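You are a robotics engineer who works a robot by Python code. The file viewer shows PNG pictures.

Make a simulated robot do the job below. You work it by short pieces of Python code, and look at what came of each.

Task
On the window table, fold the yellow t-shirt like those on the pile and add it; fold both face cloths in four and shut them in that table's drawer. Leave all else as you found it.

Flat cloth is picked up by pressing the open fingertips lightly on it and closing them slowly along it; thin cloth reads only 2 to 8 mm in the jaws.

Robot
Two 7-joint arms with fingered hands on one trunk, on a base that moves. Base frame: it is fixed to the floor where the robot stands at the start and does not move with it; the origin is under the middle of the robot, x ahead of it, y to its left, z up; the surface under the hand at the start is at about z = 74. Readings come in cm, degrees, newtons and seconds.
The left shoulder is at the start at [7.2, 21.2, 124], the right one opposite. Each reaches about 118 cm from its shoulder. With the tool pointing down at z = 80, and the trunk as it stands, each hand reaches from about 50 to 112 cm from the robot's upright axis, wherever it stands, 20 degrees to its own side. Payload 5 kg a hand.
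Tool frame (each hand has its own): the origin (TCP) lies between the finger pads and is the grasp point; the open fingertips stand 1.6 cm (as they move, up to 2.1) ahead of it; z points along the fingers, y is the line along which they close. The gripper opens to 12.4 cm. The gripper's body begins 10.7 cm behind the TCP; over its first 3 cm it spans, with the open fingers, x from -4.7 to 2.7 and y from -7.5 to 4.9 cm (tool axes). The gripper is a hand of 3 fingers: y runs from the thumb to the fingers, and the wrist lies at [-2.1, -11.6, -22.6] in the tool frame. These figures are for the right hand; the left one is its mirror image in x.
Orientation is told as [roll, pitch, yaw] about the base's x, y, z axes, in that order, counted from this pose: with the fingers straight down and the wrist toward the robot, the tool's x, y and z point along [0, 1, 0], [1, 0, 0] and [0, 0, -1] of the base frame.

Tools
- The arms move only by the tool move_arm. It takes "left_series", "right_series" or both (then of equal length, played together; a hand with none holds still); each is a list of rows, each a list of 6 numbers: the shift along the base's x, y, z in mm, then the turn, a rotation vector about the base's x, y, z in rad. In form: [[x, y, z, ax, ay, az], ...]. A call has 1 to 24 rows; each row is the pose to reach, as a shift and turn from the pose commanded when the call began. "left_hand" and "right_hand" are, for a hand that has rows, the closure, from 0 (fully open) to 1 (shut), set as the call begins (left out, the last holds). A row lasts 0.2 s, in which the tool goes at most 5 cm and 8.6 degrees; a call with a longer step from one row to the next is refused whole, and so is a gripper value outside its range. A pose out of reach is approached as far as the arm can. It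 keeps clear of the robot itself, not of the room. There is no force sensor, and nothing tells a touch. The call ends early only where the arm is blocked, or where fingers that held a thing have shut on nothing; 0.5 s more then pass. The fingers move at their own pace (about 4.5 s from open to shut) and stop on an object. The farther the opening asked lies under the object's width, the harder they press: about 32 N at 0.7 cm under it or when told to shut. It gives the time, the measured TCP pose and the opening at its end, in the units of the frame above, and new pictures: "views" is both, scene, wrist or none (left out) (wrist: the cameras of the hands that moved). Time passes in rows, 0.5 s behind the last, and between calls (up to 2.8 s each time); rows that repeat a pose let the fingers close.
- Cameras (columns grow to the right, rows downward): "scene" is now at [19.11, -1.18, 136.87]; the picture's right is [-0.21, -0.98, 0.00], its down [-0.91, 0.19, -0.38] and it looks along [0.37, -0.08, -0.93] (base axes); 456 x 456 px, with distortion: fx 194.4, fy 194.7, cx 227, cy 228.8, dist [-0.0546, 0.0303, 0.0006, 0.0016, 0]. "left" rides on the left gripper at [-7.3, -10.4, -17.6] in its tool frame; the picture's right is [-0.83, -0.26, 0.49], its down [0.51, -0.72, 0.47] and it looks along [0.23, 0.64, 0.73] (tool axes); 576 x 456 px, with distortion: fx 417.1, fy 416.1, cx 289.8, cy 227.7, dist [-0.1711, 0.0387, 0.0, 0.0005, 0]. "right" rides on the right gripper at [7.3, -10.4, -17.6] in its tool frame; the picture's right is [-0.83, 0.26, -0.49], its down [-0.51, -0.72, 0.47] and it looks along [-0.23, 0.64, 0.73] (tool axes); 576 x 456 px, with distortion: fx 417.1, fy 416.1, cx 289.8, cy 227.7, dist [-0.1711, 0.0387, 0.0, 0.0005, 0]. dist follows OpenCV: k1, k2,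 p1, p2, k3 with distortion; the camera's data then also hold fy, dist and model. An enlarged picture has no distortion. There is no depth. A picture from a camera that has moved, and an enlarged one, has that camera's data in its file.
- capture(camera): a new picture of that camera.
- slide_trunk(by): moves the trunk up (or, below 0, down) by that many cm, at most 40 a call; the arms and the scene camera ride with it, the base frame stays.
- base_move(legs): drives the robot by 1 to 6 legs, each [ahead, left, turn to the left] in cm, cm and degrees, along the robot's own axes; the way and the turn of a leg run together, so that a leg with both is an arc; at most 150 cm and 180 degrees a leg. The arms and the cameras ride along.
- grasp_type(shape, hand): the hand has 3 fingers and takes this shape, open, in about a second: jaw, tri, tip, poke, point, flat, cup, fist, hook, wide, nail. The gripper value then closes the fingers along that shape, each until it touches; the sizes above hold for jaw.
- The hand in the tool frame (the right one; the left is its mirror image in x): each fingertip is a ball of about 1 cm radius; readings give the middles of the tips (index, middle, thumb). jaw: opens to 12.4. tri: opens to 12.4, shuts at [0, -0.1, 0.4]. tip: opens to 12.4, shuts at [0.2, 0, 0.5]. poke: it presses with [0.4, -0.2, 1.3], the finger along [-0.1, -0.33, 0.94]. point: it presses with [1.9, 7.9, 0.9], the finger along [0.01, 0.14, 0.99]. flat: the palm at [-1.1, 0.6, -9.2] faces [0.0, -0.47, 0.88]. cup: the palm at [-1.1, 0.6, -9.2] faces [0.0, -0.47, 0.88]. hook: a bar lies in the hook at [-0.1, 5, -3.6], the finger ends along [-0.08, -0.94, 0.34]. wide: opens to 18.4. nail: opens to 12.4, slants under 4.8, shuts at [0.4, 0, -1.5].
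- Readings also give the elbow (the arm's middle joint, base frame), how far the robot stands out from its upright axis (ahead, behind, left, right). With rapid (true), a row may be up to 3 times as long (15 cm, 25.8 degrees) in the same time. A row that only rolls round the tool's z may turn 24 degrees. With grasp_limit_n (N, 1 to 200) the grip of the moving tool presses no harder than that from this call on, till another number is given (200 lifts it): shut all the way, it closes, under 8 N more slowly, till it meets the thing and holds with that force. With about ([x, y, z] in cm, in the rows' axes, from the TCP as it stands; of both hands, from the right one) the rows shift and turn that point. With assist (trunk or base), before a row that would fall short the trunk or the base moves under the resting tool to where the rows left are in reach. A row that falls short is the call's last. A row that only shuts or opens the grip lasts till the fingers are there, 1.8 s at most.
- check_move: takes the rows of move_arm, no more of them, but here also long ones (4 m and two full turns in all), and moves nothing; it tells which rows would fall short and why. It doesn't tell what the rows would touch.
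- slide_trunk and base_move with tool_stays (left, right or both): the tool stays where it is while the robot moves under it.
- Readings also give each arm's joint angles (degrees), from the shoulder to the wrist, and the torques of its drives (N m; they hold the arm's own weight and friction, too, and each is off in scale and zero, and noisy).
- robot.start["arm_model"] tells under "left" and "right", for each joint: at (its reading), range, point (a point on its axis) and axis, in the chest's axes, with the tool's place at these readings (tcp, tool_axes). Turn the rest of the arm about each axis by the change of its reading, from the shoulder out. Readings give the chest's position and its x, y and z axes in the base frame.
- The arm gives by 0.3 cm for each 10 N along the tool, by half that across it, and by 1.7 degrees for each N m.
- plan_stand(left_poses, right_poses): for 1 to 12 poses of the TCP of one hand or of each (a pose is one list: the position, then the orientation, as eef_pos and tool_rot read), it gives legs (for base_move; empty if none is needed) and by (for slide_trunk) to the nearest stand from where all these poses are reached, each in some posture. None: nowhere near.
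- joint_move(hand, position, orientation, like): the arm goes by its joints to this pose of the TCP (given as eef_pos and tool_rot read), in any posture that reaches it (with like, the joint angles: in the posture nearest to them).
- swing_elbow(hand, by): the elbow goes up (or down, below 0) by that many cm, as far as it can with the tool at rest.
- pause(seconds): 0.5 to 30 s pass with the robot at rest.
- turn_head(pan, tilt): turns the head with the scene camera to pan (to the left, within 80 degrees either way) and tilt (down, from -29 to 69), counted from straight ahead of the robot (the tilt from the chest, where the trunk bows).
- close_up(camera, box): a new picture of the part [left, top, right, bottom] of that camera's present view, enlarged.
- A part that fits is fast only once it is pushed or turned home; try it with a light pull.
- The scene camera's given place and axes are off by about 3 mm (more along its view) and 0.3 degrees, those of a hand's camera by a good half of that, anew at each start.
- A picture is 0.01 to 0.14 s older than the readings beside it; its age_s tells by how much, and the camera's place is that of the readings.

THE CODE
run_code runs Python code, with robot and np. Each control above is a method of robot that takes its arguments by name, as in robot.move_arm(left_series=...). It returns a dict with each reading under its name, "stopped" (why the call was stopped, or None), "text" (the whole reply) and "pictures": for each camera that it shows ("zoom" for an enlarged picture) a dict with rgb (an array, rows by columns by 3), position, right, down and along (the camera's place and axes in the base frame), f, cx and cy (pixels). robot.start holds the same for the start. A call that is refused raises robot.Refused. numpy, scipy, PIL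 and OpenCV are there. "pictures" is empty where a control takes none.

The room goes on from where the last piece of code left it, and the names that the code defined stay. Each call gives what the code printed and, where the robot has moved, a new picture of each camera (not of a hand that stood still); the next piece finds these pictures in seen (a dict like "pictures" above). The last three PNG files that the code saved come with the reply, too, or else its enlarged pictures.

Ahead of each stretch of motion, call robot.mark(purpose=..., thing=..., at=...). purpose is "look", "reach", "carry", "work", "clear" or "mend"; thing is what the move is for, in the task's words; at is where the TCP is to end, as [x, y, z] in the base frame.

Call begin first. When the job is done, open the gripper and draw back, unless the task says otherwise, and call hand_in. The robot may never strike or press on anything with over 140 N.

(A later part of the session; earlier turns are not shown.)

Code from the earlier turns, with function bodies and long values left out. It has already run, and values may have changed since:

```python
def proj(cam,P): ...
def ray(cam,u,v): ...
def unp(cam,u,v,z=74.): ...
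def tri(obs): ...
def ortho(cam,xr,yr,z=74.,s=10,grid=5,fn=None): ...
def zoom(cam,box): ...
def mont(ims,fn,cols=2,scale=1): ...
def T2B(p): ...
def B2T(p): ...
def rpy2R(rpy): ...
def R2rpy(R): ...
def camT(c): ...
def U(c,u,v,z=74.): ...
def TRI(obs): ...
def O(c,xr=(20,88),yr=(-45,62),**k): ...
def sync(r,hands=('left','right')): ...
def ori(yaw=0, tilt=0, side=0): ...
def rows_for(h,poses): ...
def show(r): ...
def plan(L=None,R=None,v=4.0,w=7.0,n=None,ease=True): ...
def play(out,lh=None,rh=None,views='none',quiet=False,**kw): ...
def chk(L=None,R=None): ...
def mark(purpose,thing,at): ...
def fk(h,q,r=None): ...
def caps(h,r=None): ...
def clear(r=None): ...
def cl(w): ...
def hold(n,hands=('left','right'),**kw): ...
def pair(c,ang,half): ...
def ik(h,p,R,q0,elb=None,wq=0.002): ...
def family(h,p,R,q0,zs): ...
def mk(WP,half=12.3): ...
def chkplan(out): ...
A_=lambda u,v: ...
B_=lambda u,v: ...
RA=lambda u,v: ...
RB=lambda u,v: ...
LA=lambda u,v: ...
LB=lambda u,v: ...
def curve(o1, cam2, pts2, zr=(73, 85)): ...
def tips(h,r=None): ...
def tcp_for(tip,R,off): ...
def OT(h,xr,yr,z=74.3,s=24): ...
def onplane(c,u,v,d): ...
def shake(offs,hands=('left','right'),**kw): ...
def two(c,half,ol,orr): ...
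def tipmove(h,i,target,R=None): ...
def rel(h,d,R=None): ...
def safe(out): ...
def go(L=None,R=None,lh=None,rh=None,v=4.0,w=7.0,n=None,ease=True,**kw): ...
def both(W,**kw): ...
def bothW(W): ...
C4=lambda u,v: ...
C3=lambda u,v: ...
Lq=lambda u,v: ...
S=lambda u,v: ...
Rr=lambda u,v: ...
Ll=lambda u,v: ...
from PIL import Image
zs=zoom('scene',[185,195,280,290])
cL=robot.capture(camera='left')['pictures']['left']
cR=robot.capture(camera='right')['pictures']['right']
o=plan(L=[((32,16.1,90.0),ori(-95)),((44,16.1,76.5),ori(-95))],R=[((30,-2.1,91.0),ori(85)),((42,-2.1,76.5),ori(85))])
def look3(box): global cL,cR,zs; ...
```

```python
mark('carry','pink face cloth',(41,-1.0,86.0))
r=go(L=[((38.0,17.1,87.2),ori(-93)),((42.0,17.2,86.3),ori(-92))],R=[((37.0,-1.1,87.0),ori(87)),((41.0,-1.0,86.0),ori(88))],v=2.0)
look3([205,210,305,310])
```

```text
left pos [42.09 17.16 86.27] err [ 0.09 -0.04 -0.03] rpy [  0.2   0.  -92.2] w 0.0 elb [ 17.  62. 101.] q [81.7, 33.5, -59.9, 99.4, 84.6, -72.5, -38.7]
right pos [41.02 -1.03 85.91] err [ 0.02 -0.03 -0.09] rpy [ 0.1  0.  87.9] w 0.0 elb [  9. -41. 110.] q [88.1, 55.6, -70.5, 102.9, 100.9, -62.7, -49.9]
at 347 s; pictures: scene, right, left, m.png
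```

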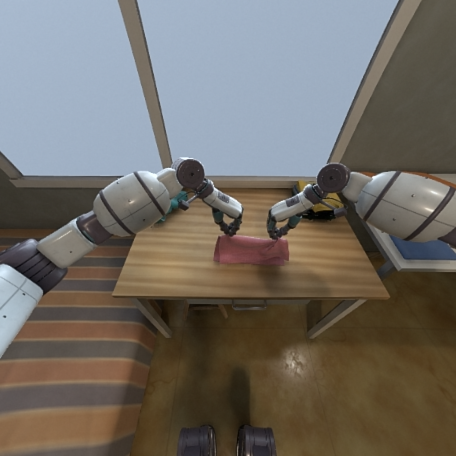

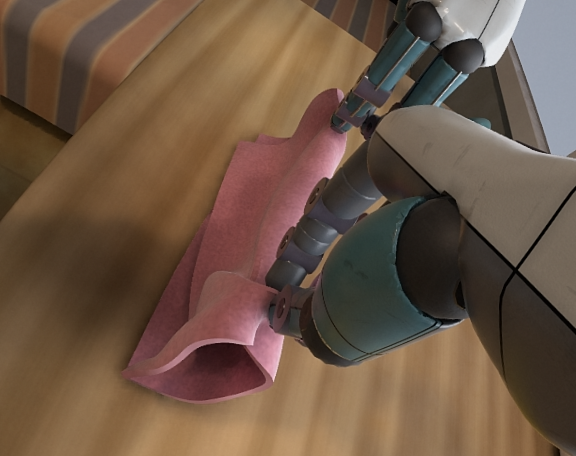

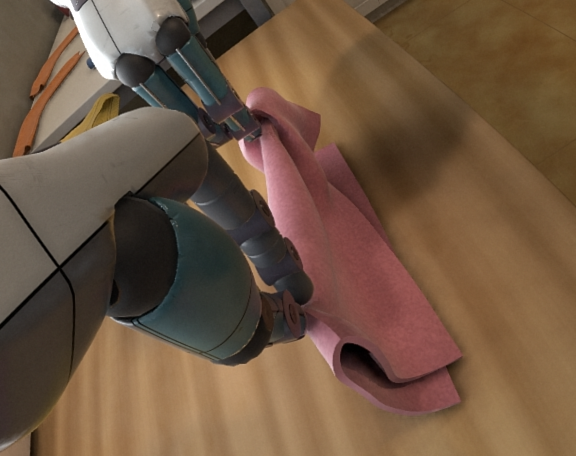

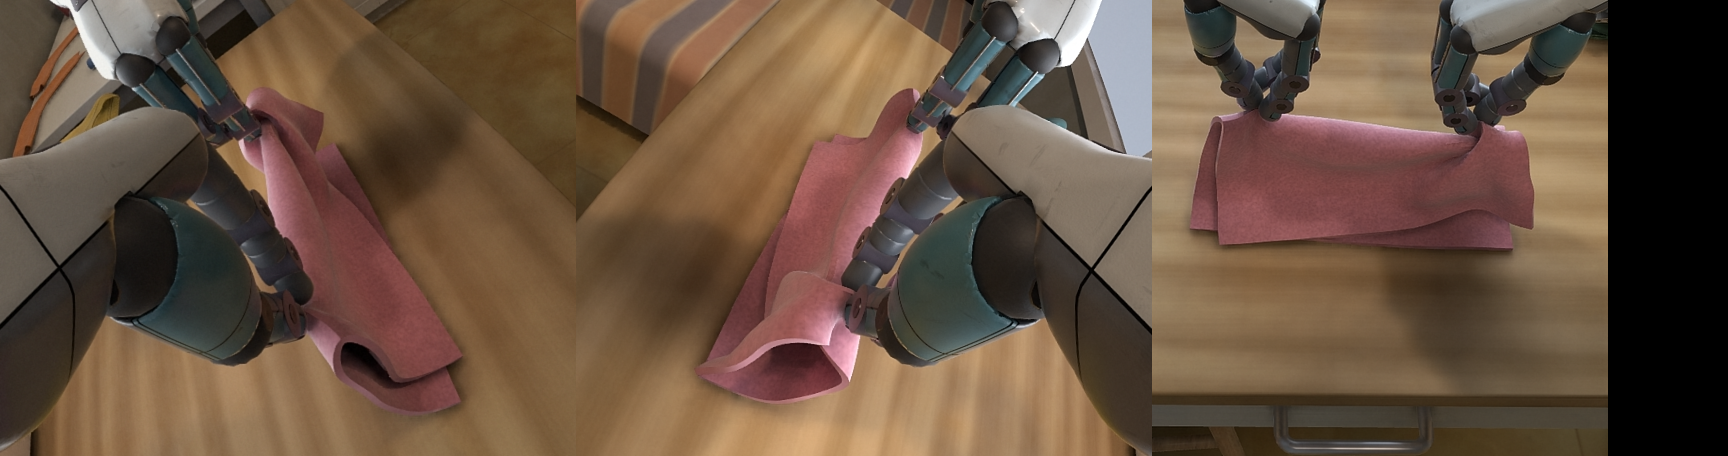

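```python
print('botR',U(zs,360,249,74.2),U(cR,122,374,74.4),U(cL,335,145,74.2))
print('topR',TRI([(zs,381,229),(cL,322,113)]),TRI([(cR,122,374),(cL,322,113)]))
print('botL',U(zs,38,229,74.2),U(cL,460,403,74.2))
print('topL',U(zs,68,244,74.5),U(cL,462,356,74.5))
```

```text
botR [36.32 -4.76 74.2 ] [35.32 -4.35 74.4 ] [35.72 -4.63 74.2 ]
topR (array([35.21, -5.14, 78.52]), array([0.33, 0.33])) (array([35.02, -5.22, 78.15]), array([0.03, 0.03]))
botL [38.15 22.86 74.2 ] [37.61 22.57 74.2 ]
topL [36.47 20.19 74.5 ] [35.95 19.98 74.5 ]
at 347 s; pictures: none, as the robot has not moved
```

```python
mark('carry','pink face cloth',(46,-1.0,77.2))
r=go(L=[((45.8,17.2,82.6),ori(-94)),((48.4,17.2,79.2),ori(-97)),((49.4,17.2,77.0),ori(-99))],R=[((43.3,-1.0,82.3),ori(86)),((45.2,-1.0,79.2),ori(83)),((46,-1.0,77.2),ori(81))],v=1.6)
look3([205,210,305,310])
```

```text
left pos [49.48 17.24 76.91] err [ 0.08  0.04 -0.09] rpy [ -0.1   0.2 -98.7] w 0.0 elb [19. 56. 99.] q [81.2, 25.4, -61.8, 77.7, 87.8, -72.6, -59.9]
right pos [46.   -0.99 77.13] err [-0.    0.01 -0.07] rpy [ 0.2 -0.1 81. ] w 0.0 elb [ 11. -38. 107.] q [83.6, 50.1, -72.0, 91.9, 97.4, -56.2, -51.3]
at 350 s; pictures: scene, right, left, m.png
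```

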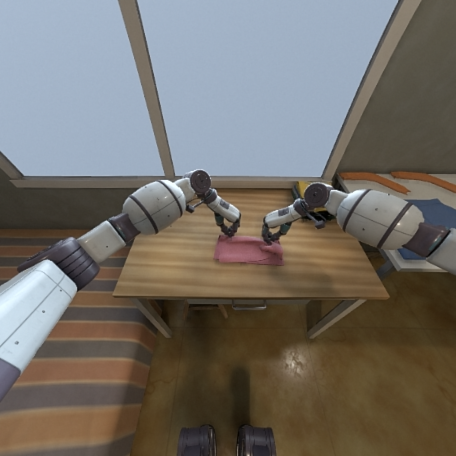

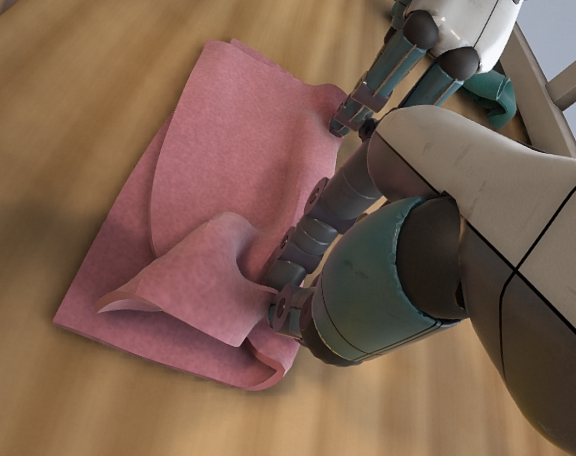

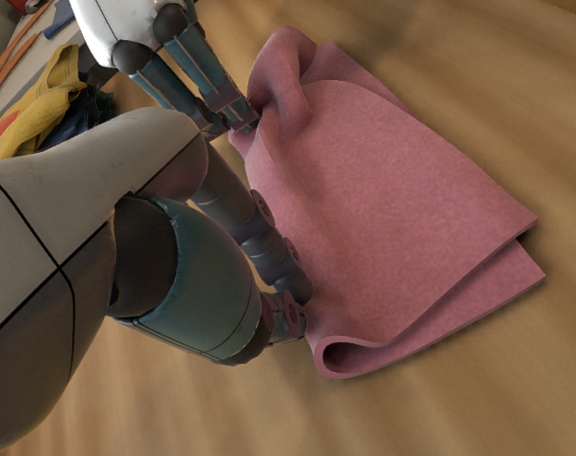

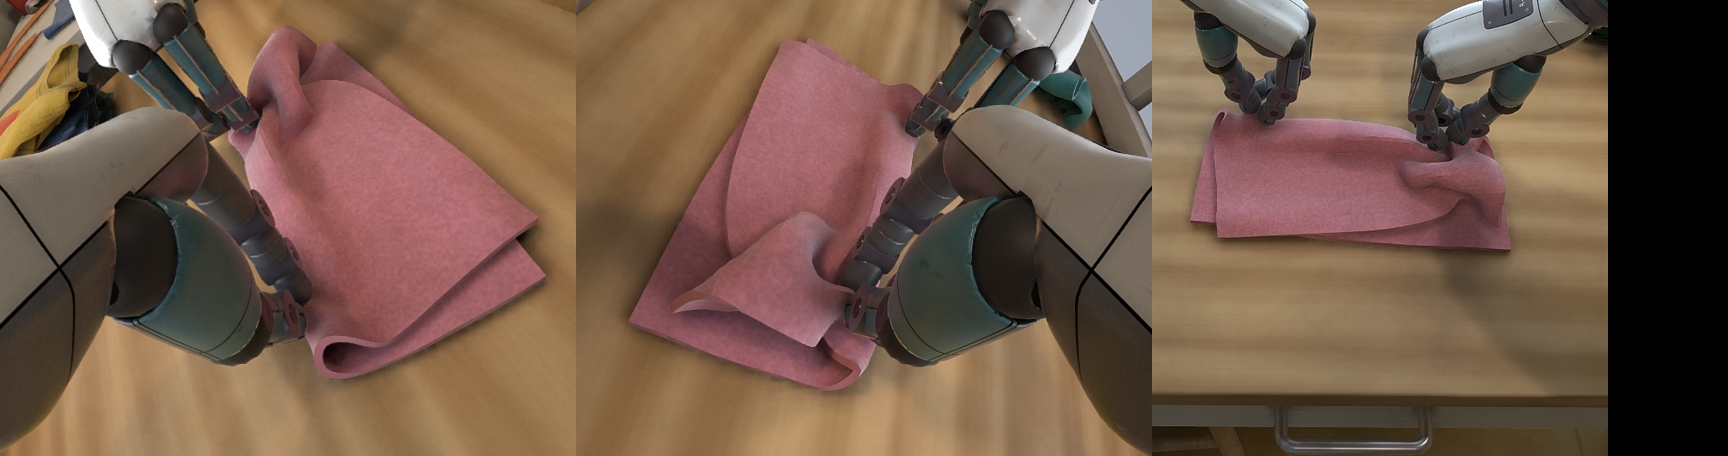

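```python
mark('clear','pink face cloth',(46,-2.5,82))
r=hold(5,lh=cl(4),rh=cl(5))
r=go(L=[((49.4,17.8,82.0),None)],R=[((46,-2.5,82.0),None)],v=2.0)
look3([205,210,305,310])
```

```text
left pos [49.48 17.22 76.93] err [ 0.08  0.02 -0.07] rpy [  0.    0.3 -98.7] w 4.0 elb [19. 56. 99.] q [81.2, 25.4, -61.8, 77.8, 87.7, -72.6, -59.8]
right pos [46.01 -0.99 77.16] err [ 0.01  0.01 -0.04] rpy [ 0.1 -0.1 81. ] w 4.81 elb [ 11. -38. 107.] q [83.7, 50.1, -72.0, 91.9, 97.3, -56.2, -51.3]
left pos [49.44 17.92 81.89] err [ 0.04  0.12 -0.11] rpy [  0.    0.3 -98.6] w 4.01 elb [ 19.  57. 101.] q [83.3, 26.9, -60.1, 81.3, 88.7, -75.6, -56.6]
right pos [46.   -2.44 81.92] err [ 0.    0.06 -0.08] rpy [ 0.1 -0.1 81.1] w 4.81 elb [ 10. -40. 109.] q [85.7, 52.4, -69.9, 94.4, 98.7, -59.7, -49.8]
at 353 s; pictures: scene, right, left, m.png
```

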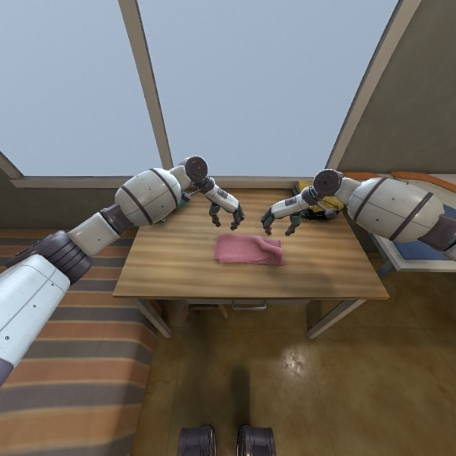

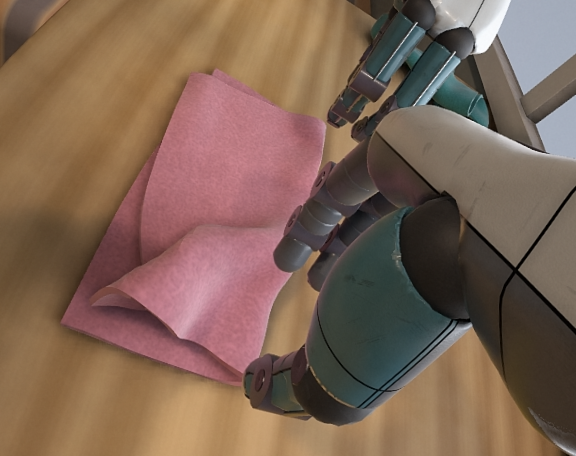

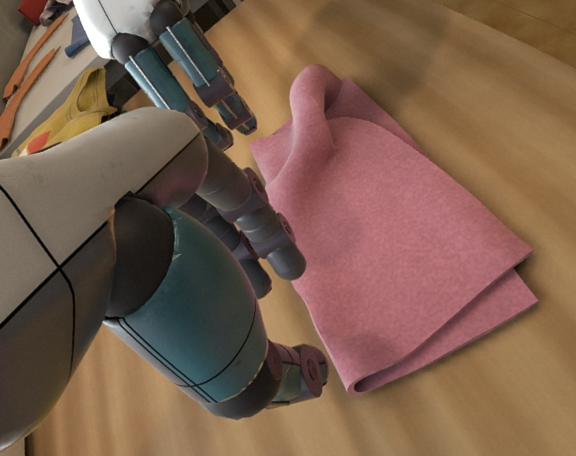

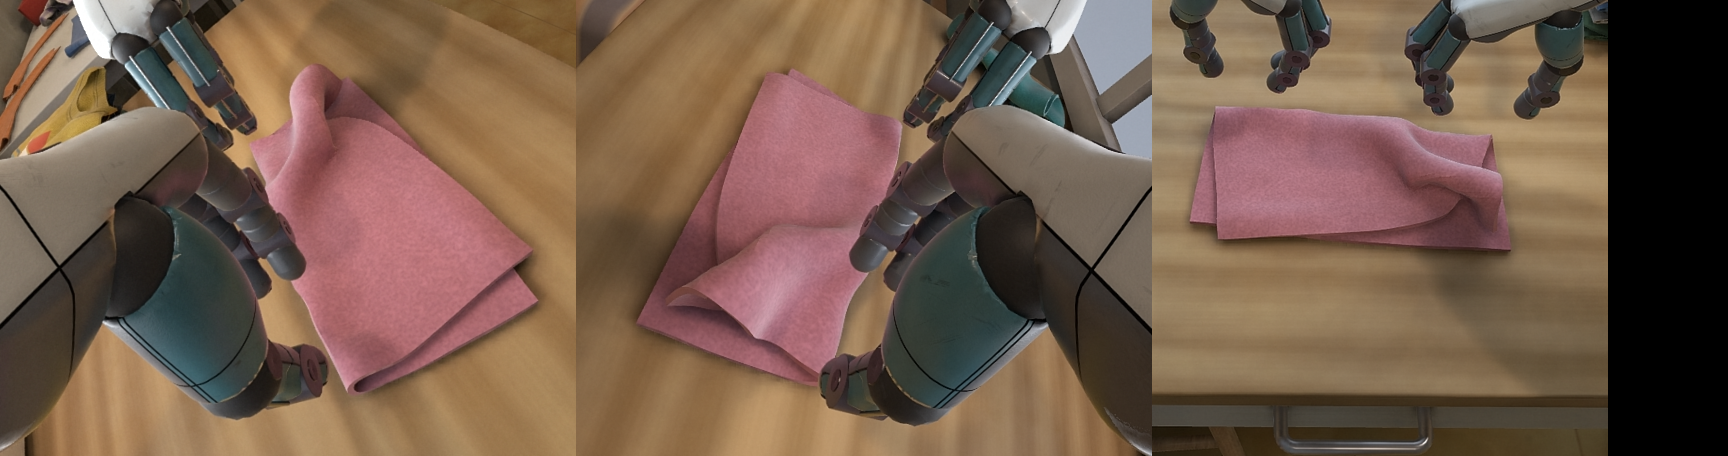

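```python
O(zs,xr=(30,56),yr=(-10,28),z=74.5,s=22,fn='a.png')
a=OT('left',(31,55),(2,26),z=74.5,s=24); b=OT('right',(31,55),(-9,15),z=74.5,s=24)
mont([a,b],'m.png')
```

```text
at 353 s; pictures: a.png, m.png
```

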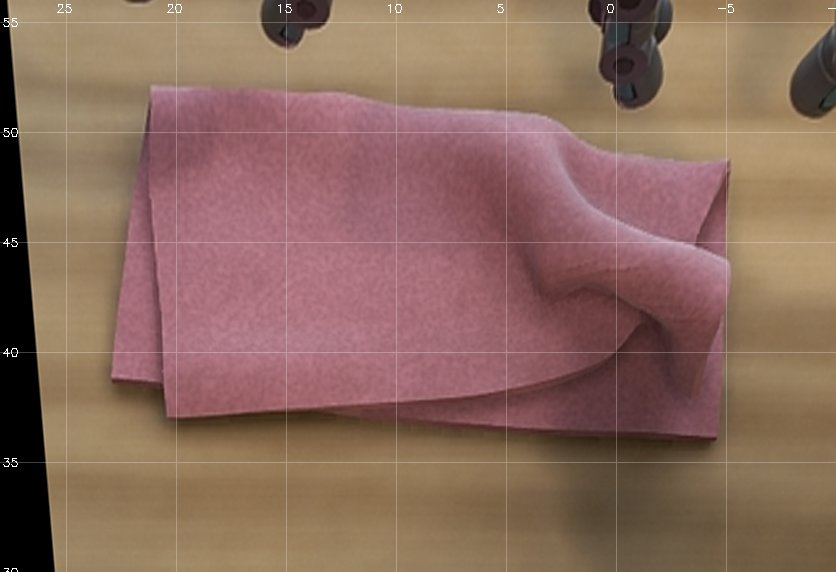

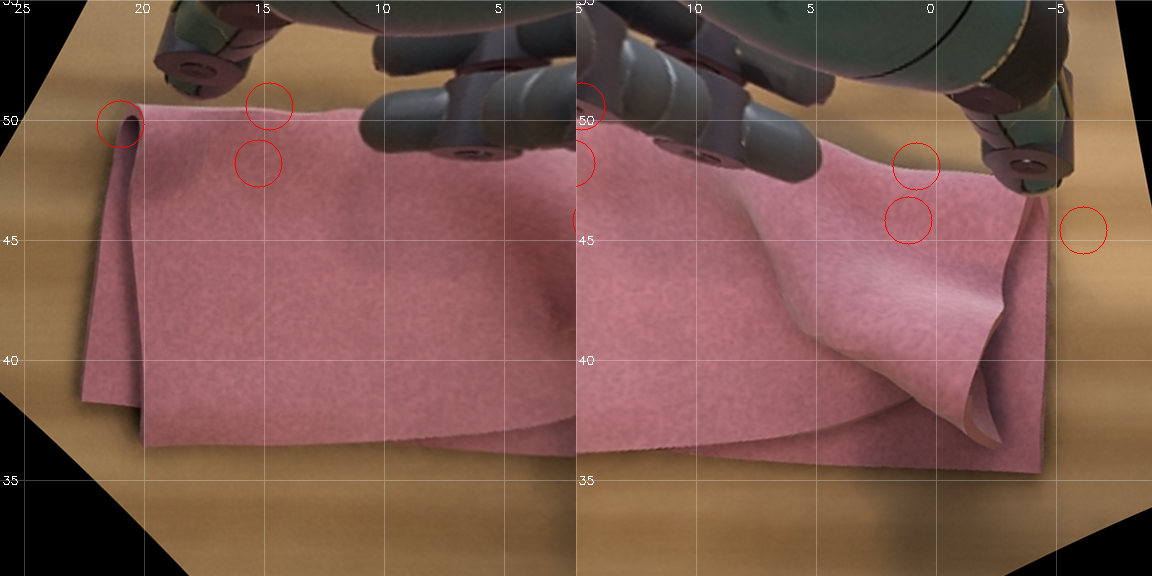

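```python
pR=tipmove('right',0,(36.6,1.4,75.4),ori(8)); pL=tipmove('left',0,(38.0,17.8,75.6),ori(-92))
print(pR,pL)
```

```text
(array([33.22,  0.17, 75.95]), array([[-0.14,  0.99,  0.  ],
       [ 0.99,  0.14,  0.  ],
       [ 0.  ,  0.  , -1.  ]])) (array([38.93, 20.64, 76.08]), array([[ 1.  , -0.03,  0.  ],
       [-0.03, -1.  ,  0.  ],
       [ 0.  ,  0.  , -1.  ]]))
at 353 s; pictures: none, as the robot has not moved
```

```python
mark('reach','pink face cloth',(33.2,0.2,75.72))
r=go(L=[((38.9,20.6,79.0),ori(-92)),((38.9,20.6,75.92),ori(-92))],R=[((33.0,0.2,80.5),ori(8)),((33.2,0.2,75.72),ori(8))],v=2.0,w=8)
print(tips('left'),tips('right'),clear())
look3([205,210,305,310])
```

```text
left pos [38.96 20.63 75.97] err [0.06 0.03 0.05] rpy [ -0.1   0.  -92. ] w 4.01 elb [12. 65. 98.] q [73.5, 37.4, -61.9, 99.3, 82.2, -65.8, -44.8]
right pos [33.2   0.25 75.84] err [-0.    0.05  0.12] rpy [-0.  -0.3  7.9] w 4.83 elb [  2. -43. 103.] q [67.5, 57.8, -70.6, 127.4, 22.0, -68.5, 66.4]
[[38.03 17.79 75.49]
 [40.41 17.62 75.44]
 [38.98 23.72 75.72]] [[36.59  1.48 75.31]
 [36.9  -0.78 75.35]
 [29.64 -0.24 75.47]] [(14.1, 'fing', 'fing'), (14.4, 'hand', 'hand')]
at 357 s; pictures: scene, right, left, m.png
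```

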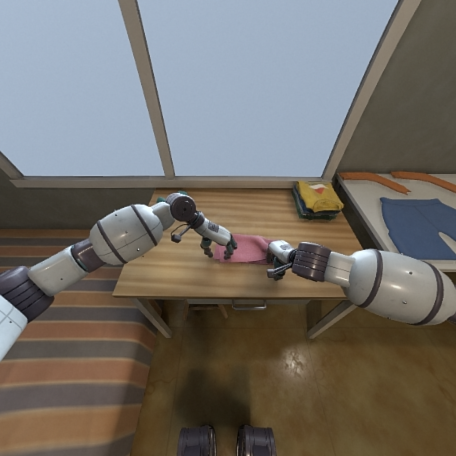

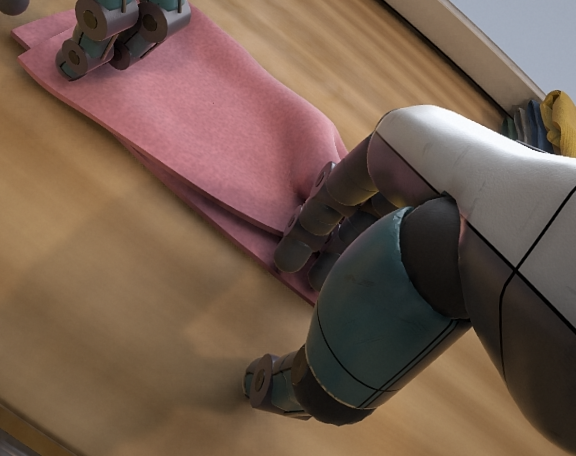

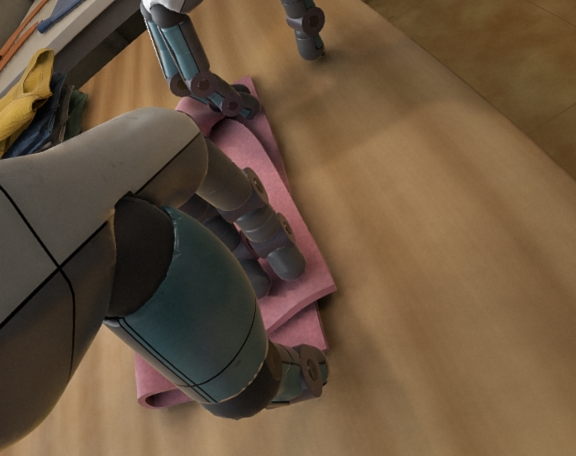

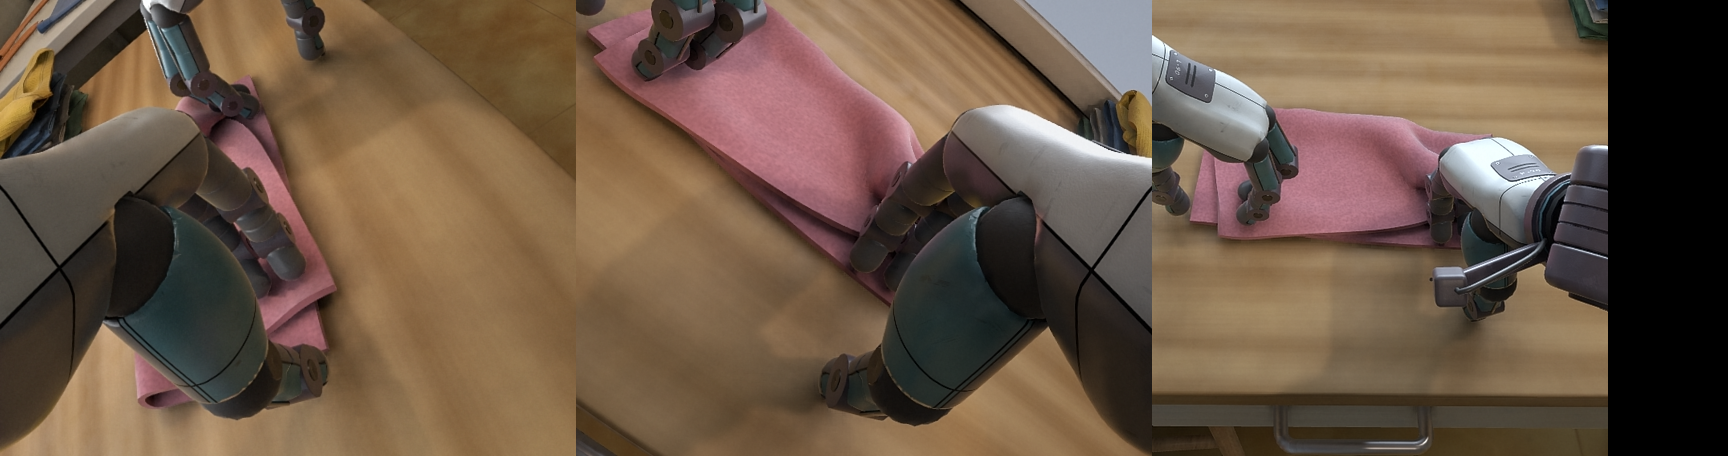

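```python
mark('work','pink face cloth',(39.6,23.3,75.92))
r=go(L=[((39.6,23.3,75.92),None)],v=0.7)
print(tips('left'),tips('right'))
look3([205,210,305,310])
```

```text
left pos [39.63 23.28 75.94] err [ 0.03 -0.02  0.02] rpy [ -0.2  -0.1 -92. ] w 4.15 elb [11. 66. 98.] q [73.2, 39.3, -60.7, 98.5, 84.3, -66.3, -47.8]
right pos [33.2   0.33 75.79] err [0.   0.13 0.07] rpy [ 0.1 -0.4  8. ] w 5.06 elb [  2. -43. 103.] q [67.4, 57.8, -70.6, 127.4, 21.8, -68.3, 66.5]
[[38.59 20.53 75.41]
 [41.14 20.3  75.48]
 [39.65 26.37 75.68]] [[36.57  1.66 75.51]
 [36.76 -0.84 75.34]
 [29.53 -0.17 75.39]]
at 359 s; pictures: scene, left, m.png
```

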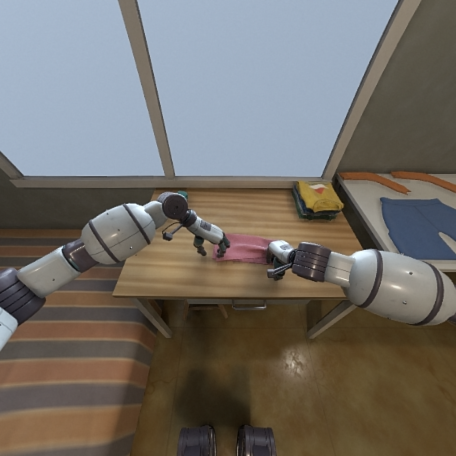

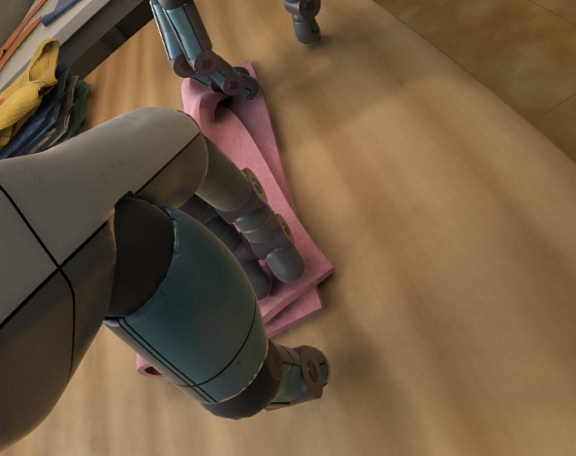

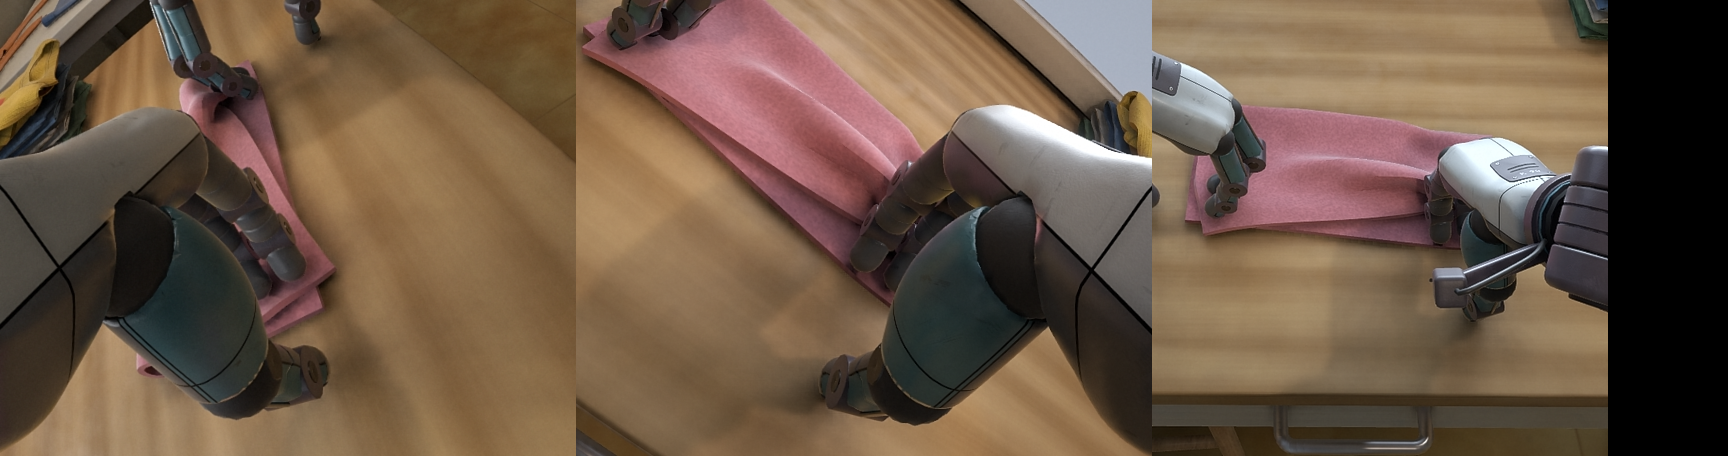

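```python
mark('clear','pink face cloth',(30.5,-1.5,82))
r=go(L=[((39.6,23.3,78.5),None),((42,26,83),ori(-80))],R=[((32.2,0.2,78.3),None),((30.5,-1.5,82),ori(8))],v=2.5)
look3([205,210,305,310])
O(zs,xr=(30,56),yr=(-10,28),z=74.5,s=22,fn='a.png')
```

```text
left pos [42.1  26.04 82.93] err [ 0.1   0.04 -0.07] rpy [ -0.1   0.1 -80.1] w 4.17 elb [ 11.  69. 101.] q [75.6, 42.8, -57.0, 102.8, 81.8, -66.7, -34.0]
right pos [30.59 -1.46 81.97] err [ 0.09  0.04 -0.03] rpy [ 0.  -0.1  8. ] w 4.94 elb [  0. -45. 107.] q [69.8, 63.1, -68.2, 135.0, 27.5, -72.0, 66.2]
at 360 s; pictures: scene, right, left, m.png, a.png
```

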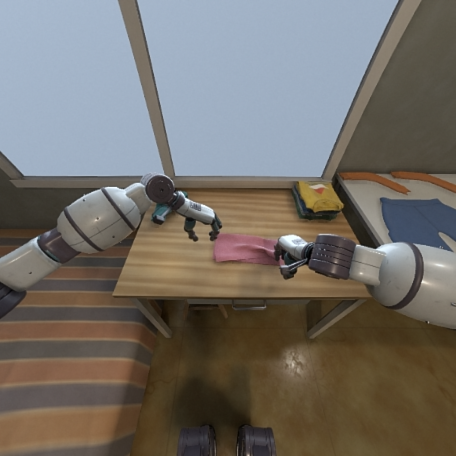

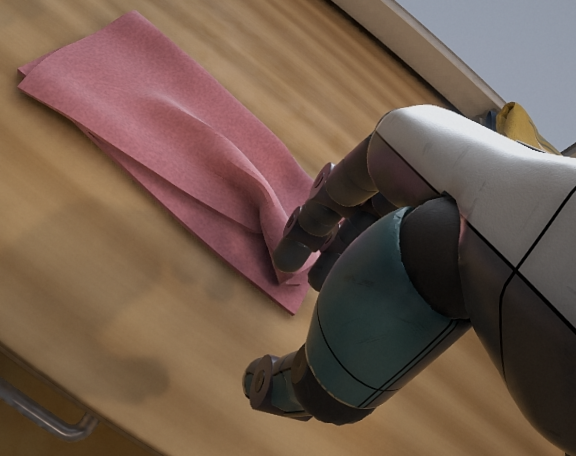

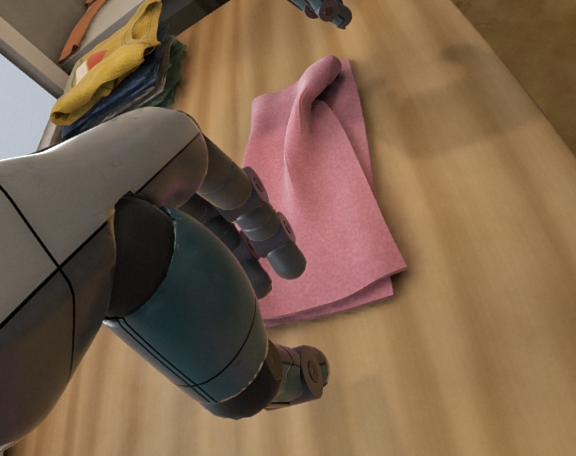

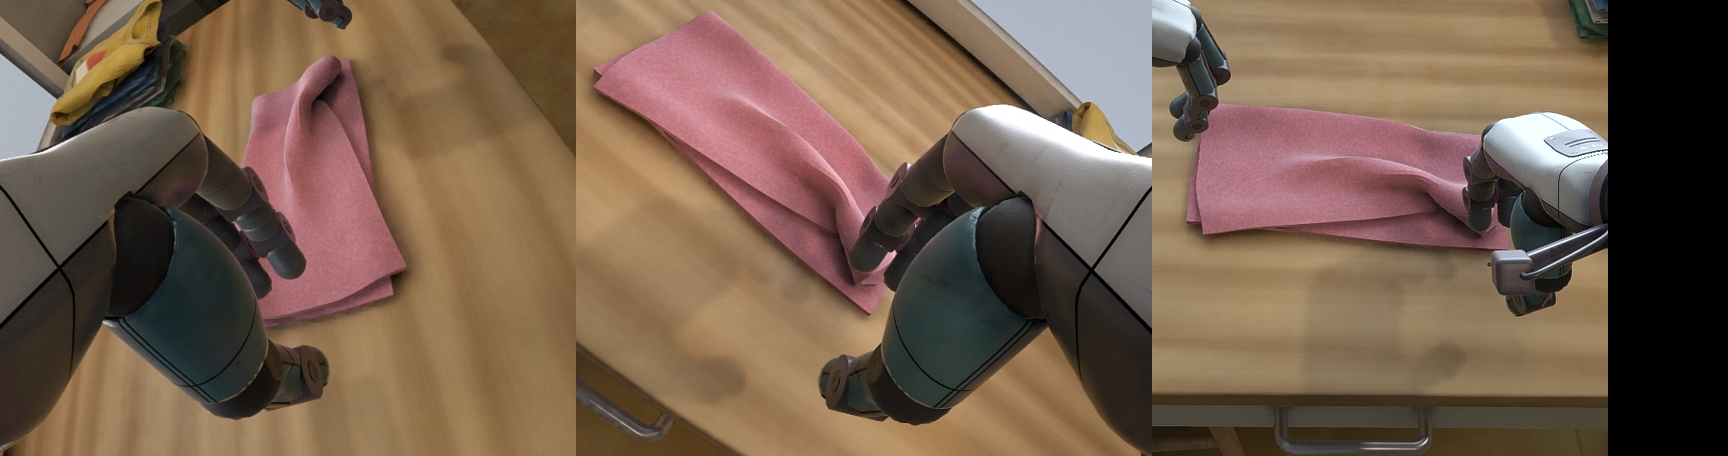

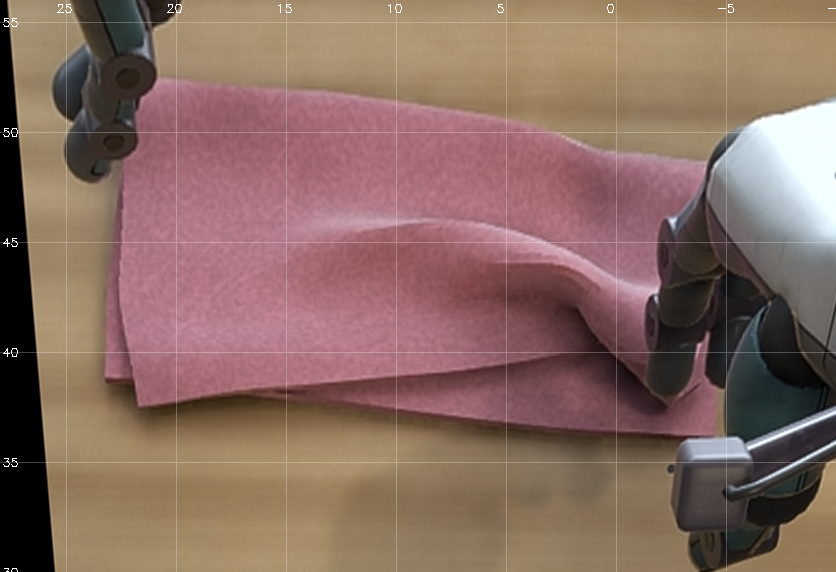

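```python
z1=zoom('left',[270,35,390,130]); z2=zoom('right',[220,190,360,330]); z3=zoom('scene',[258,240,288,270])
mont([z1['rgb'],z2['rgb'],z3['rgb']],'m.png',cols=3)
print([z['rgb'].shape for z in (z1,z2,z3)])
```

```text
[(454, 576, 3), (454, 576, 3), (456, 456, 3)]
at 360 s; pictures: m.png
```

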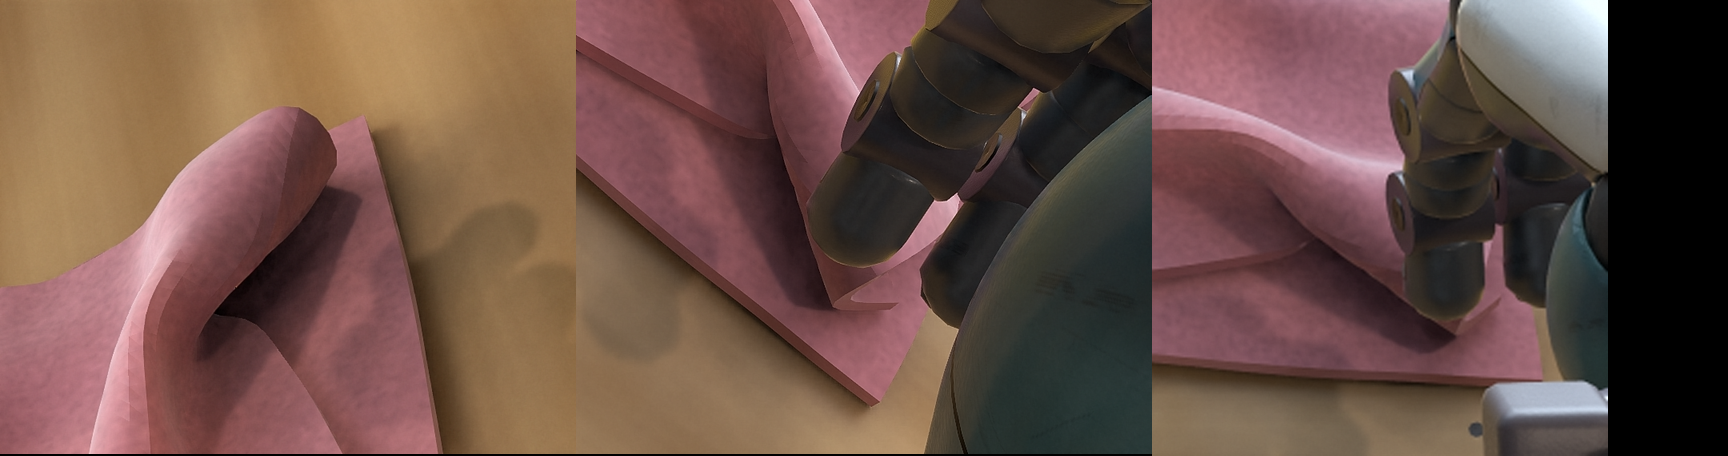

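```python
mark('reach','pink face cloth',(43.5,5.6,75.95))
r=go(R=[((41.5,4.6,81.5),ori(4,-2)),((43.4,5.6,79.0),ori(2,-2))],v=3.0,rh=cl(5.3))
b=OT('right',(31,55),(-9,15),z=74.8,s=28); Image.fromarray(b).save('b.png')
```

```text
left pos [42.08 26.04 82.96] err [ 0.08  0.04 -0.04] rpy [ -0.    0.2 -80.2] w 4.17 elb [ 11.  69. 101.] q [76.2, 43.1, -57.6, 102.9, 82.1, -66.3, -33.9]
right pos [43.45  5.65 78.95] err [ 0.05  0.05 -0.05] rpy [0.  2.  2.2] w 5.13 elb [ 11. -35. 101.] q [75.7, 44.9, -68.3, 115.0, 29.4, -77.1, 64.6]
at 362 s; pictures: scene, right, b.png
```

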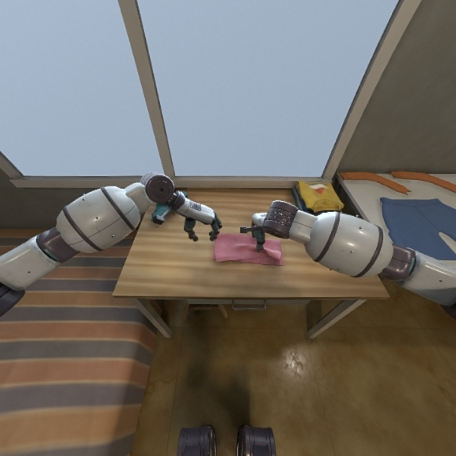

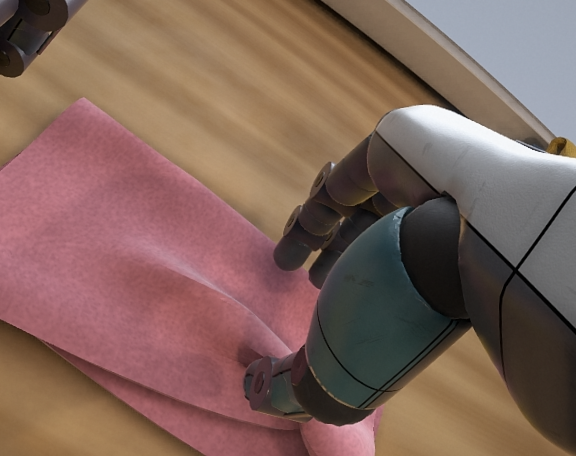

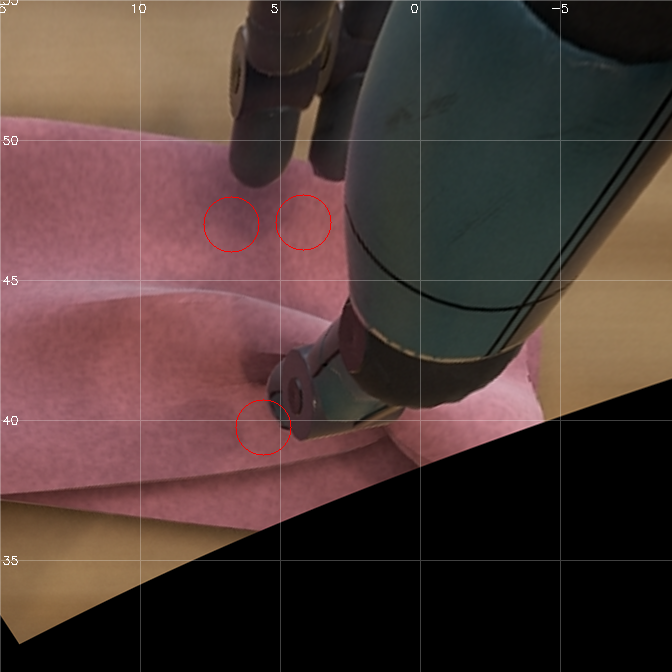

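```python
mark('work','pink face cloth',(41.7,5.2,75.95))
r=go(R=[((43.1,5.3,75.95),None)],v=1.2)
r=go(R=[((41.6,5.0,75.95),None)],n=6,ease=False,rh=cl(8.3))
print(tips('right'))
look3([205,210,305,310])
```

```text
left pos [42.04 26.04 82.94] err [ 0.04  0.04 -0.06] rpy [ -0.    0.2 -80.2] w 4.17 elb [ 11.  69. 101.] q [76.2, 43.1, -57.6, 102.9, 82.1, -66.3, -33.9]
right pos [43.19  5.32 76.15] err [0.09 0.02 0.2 ] rpy [0.  1.5 2.1] w 5.1 elb [ 10. -35. 100.] q [74.1, 45.0, -69.7, 113.7, 26.8, -74.4, 65.5]
left pos [42.06 26.05 82.94] err [ 0.06  0.05 -0.06] rpy [  0.    0.1 -80.2] w 4.17 elb [ 11.  69. 101.] q [76.2, 43.1, -57.6, 102.9, 82.1, -66.3, -33.9]
right pos [41.76  5.01 76.12] err [0.16 0.01 0.17] rpy [0.  1.2 2.3] w 7.95 elb [  9. -36. 100.] q [73.0, 46.2, -69.6, 115.9, 25.7, -74.7, 66.4]
[[46.47  6.04 75.54]
 [47.02  3.63 75.63]
 [37.    4.78 75.79]]
at 366 s; pictures: scene, right, m.png
```

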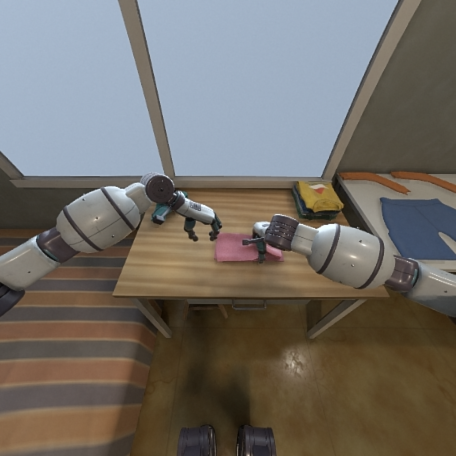

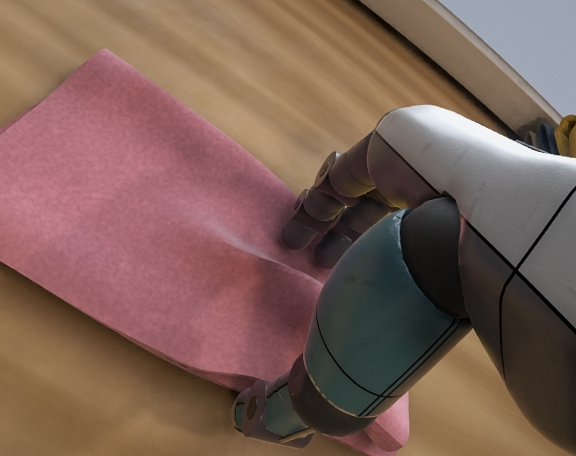

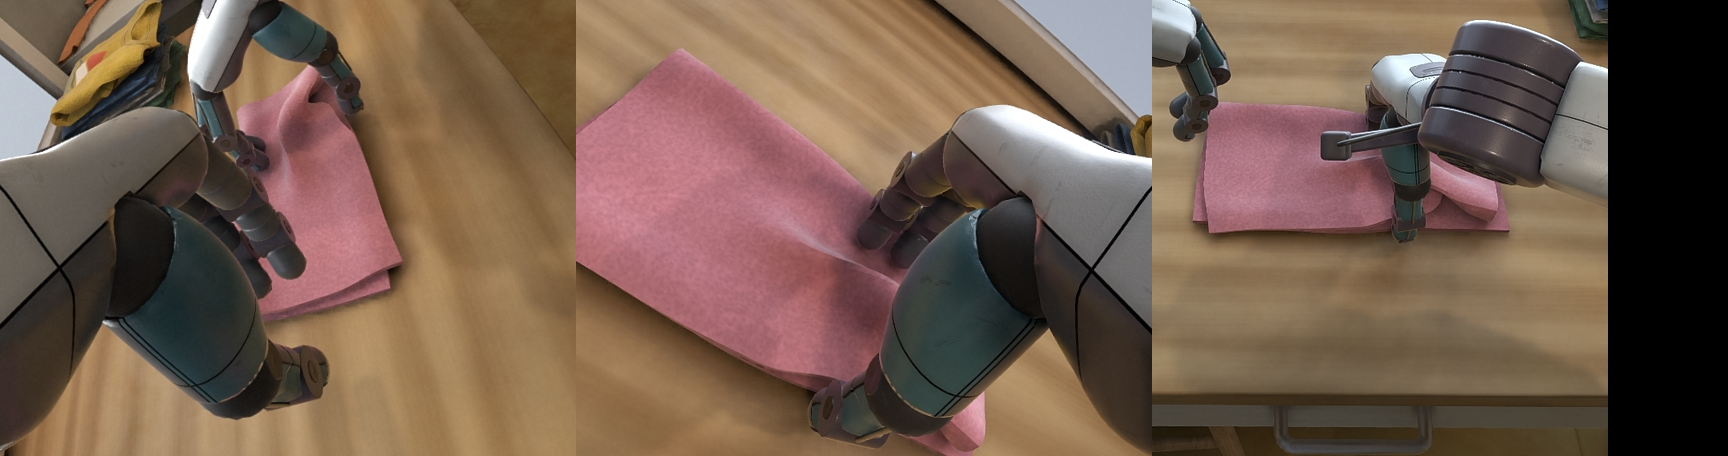

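```python
mark('clear','pink face cloth',(36,2,88))
r=go(L=[((42,27,83.5),ori(-75)),((44,40,92),ori(-40))],R=[((41.6,5.0,79.5),None),((36,2,88),ori(20))],v=3.5)
zs=zoom('scene',[205,210,305,310])
O(zs,xr=(30,56),yr=(-10,28),z=74.5,s=22,fn='a.png')
zg=zoom('scene',[140,175,200,235])
cL=robot.capture(camera='left')['pictures']['left']
mont([zg['rgb'],cL['rgb']],'m.png')
```

```text
left pos [44.11 40.07 91.89] err [ 0.11  0.07 -0.11] rpy [  0.    0.3 -39.9] w 4.17 elb [  4.  78. 107.] q [74.9, 58.4, -49.3, 113.5, 68.3, -64.1, 6.1]
right pos [36.03  2.01 87.93] err [ 0.03  0.01 -0.07] rpy [ 0.2  0.  20. ] w 8.37 elb [  5. -43. 108.] q [79.1, 58.8, -66.1, 129.8, 41.9, -69.4, 50.6]
at 368 s; pictures: scene, right, left, a.png, m.png
```

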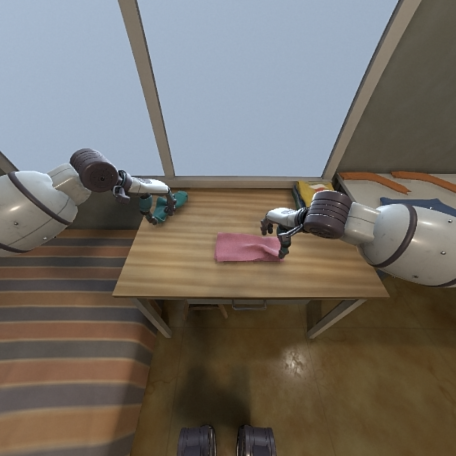

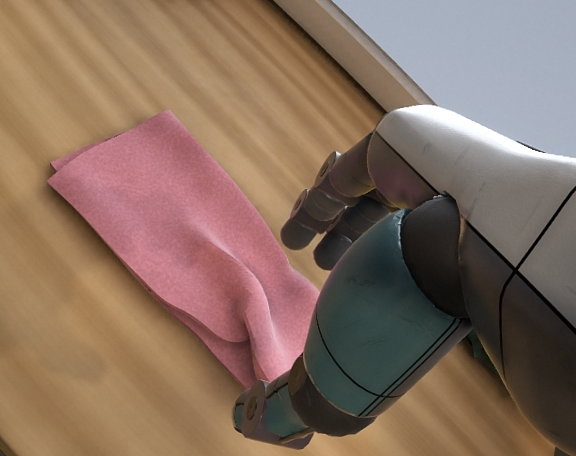

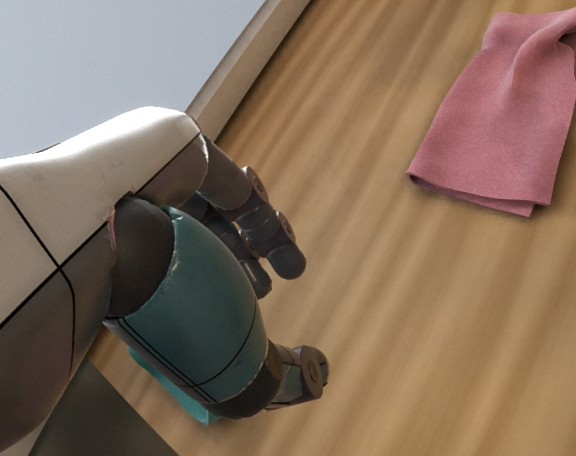

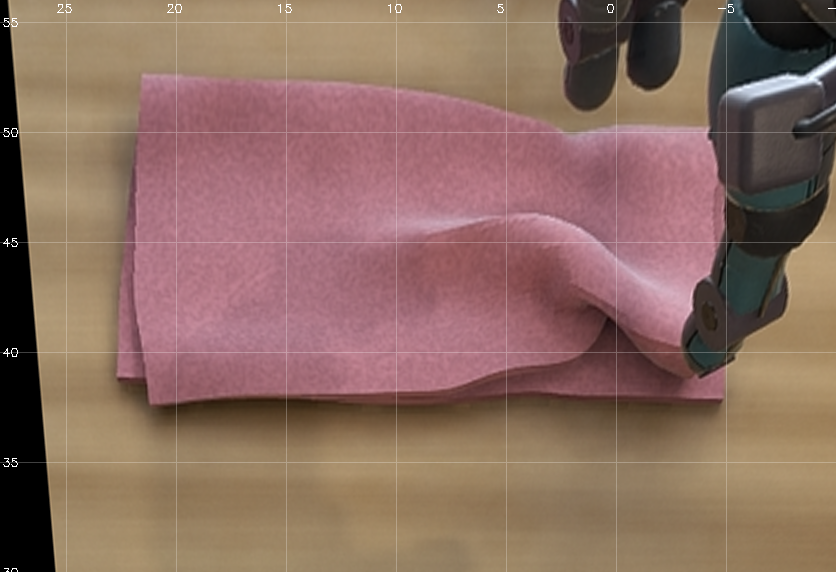

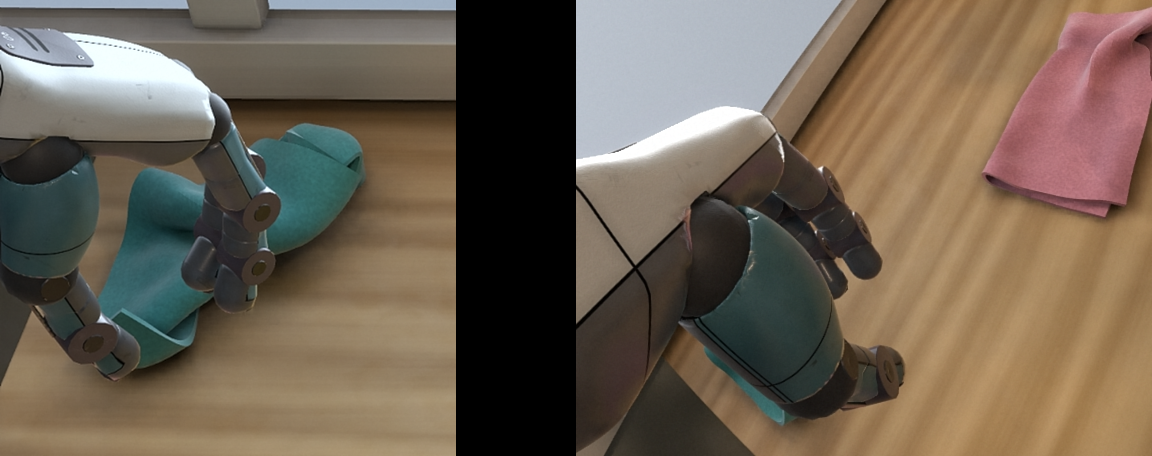

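```python
print(U(zg,122,310,80.1),U(zg,185,345,76.5),U(zg,185,345,77.5))
mark('reach','green face cloth',(57.2,48.9,79))
r=go(L=[((56.5,48.9,84.5),ori(-15))],v=3.5,lh=cl(4.6))
zg=zoom('scene',[135,180,195,240])
cL=robot.capture(camera='left')['pictures']['left']
mont([zg['rgb'],cL['rgb']],'m.png')
```

```text
[57.23 48.97 80.1 ] [57.9 46.3 76.5] [56.92 45.83 77.5 ]
left pos [56.55 48.88 84.42] err [ 0.05 -0.02 -0.08] rpy [ -0.3   0.3 -15.2] w 4.63 elb [  7.  74. 104.] q [74.3, 51.6, -49.6, 93.8, 54.5, -60.4, 18.6]
right pos [36.04  2.05 87.95] err [ 0.04  0.05 -0.05] rpy [ 0.2  0.  20. ] w 8.37 elb [  5. -43. 108.] q [79.1, 58.8, -66.2, 129.7, 41.9, -69.4, 50.6]
at 370 s; pictures: scene, left, m.png
```

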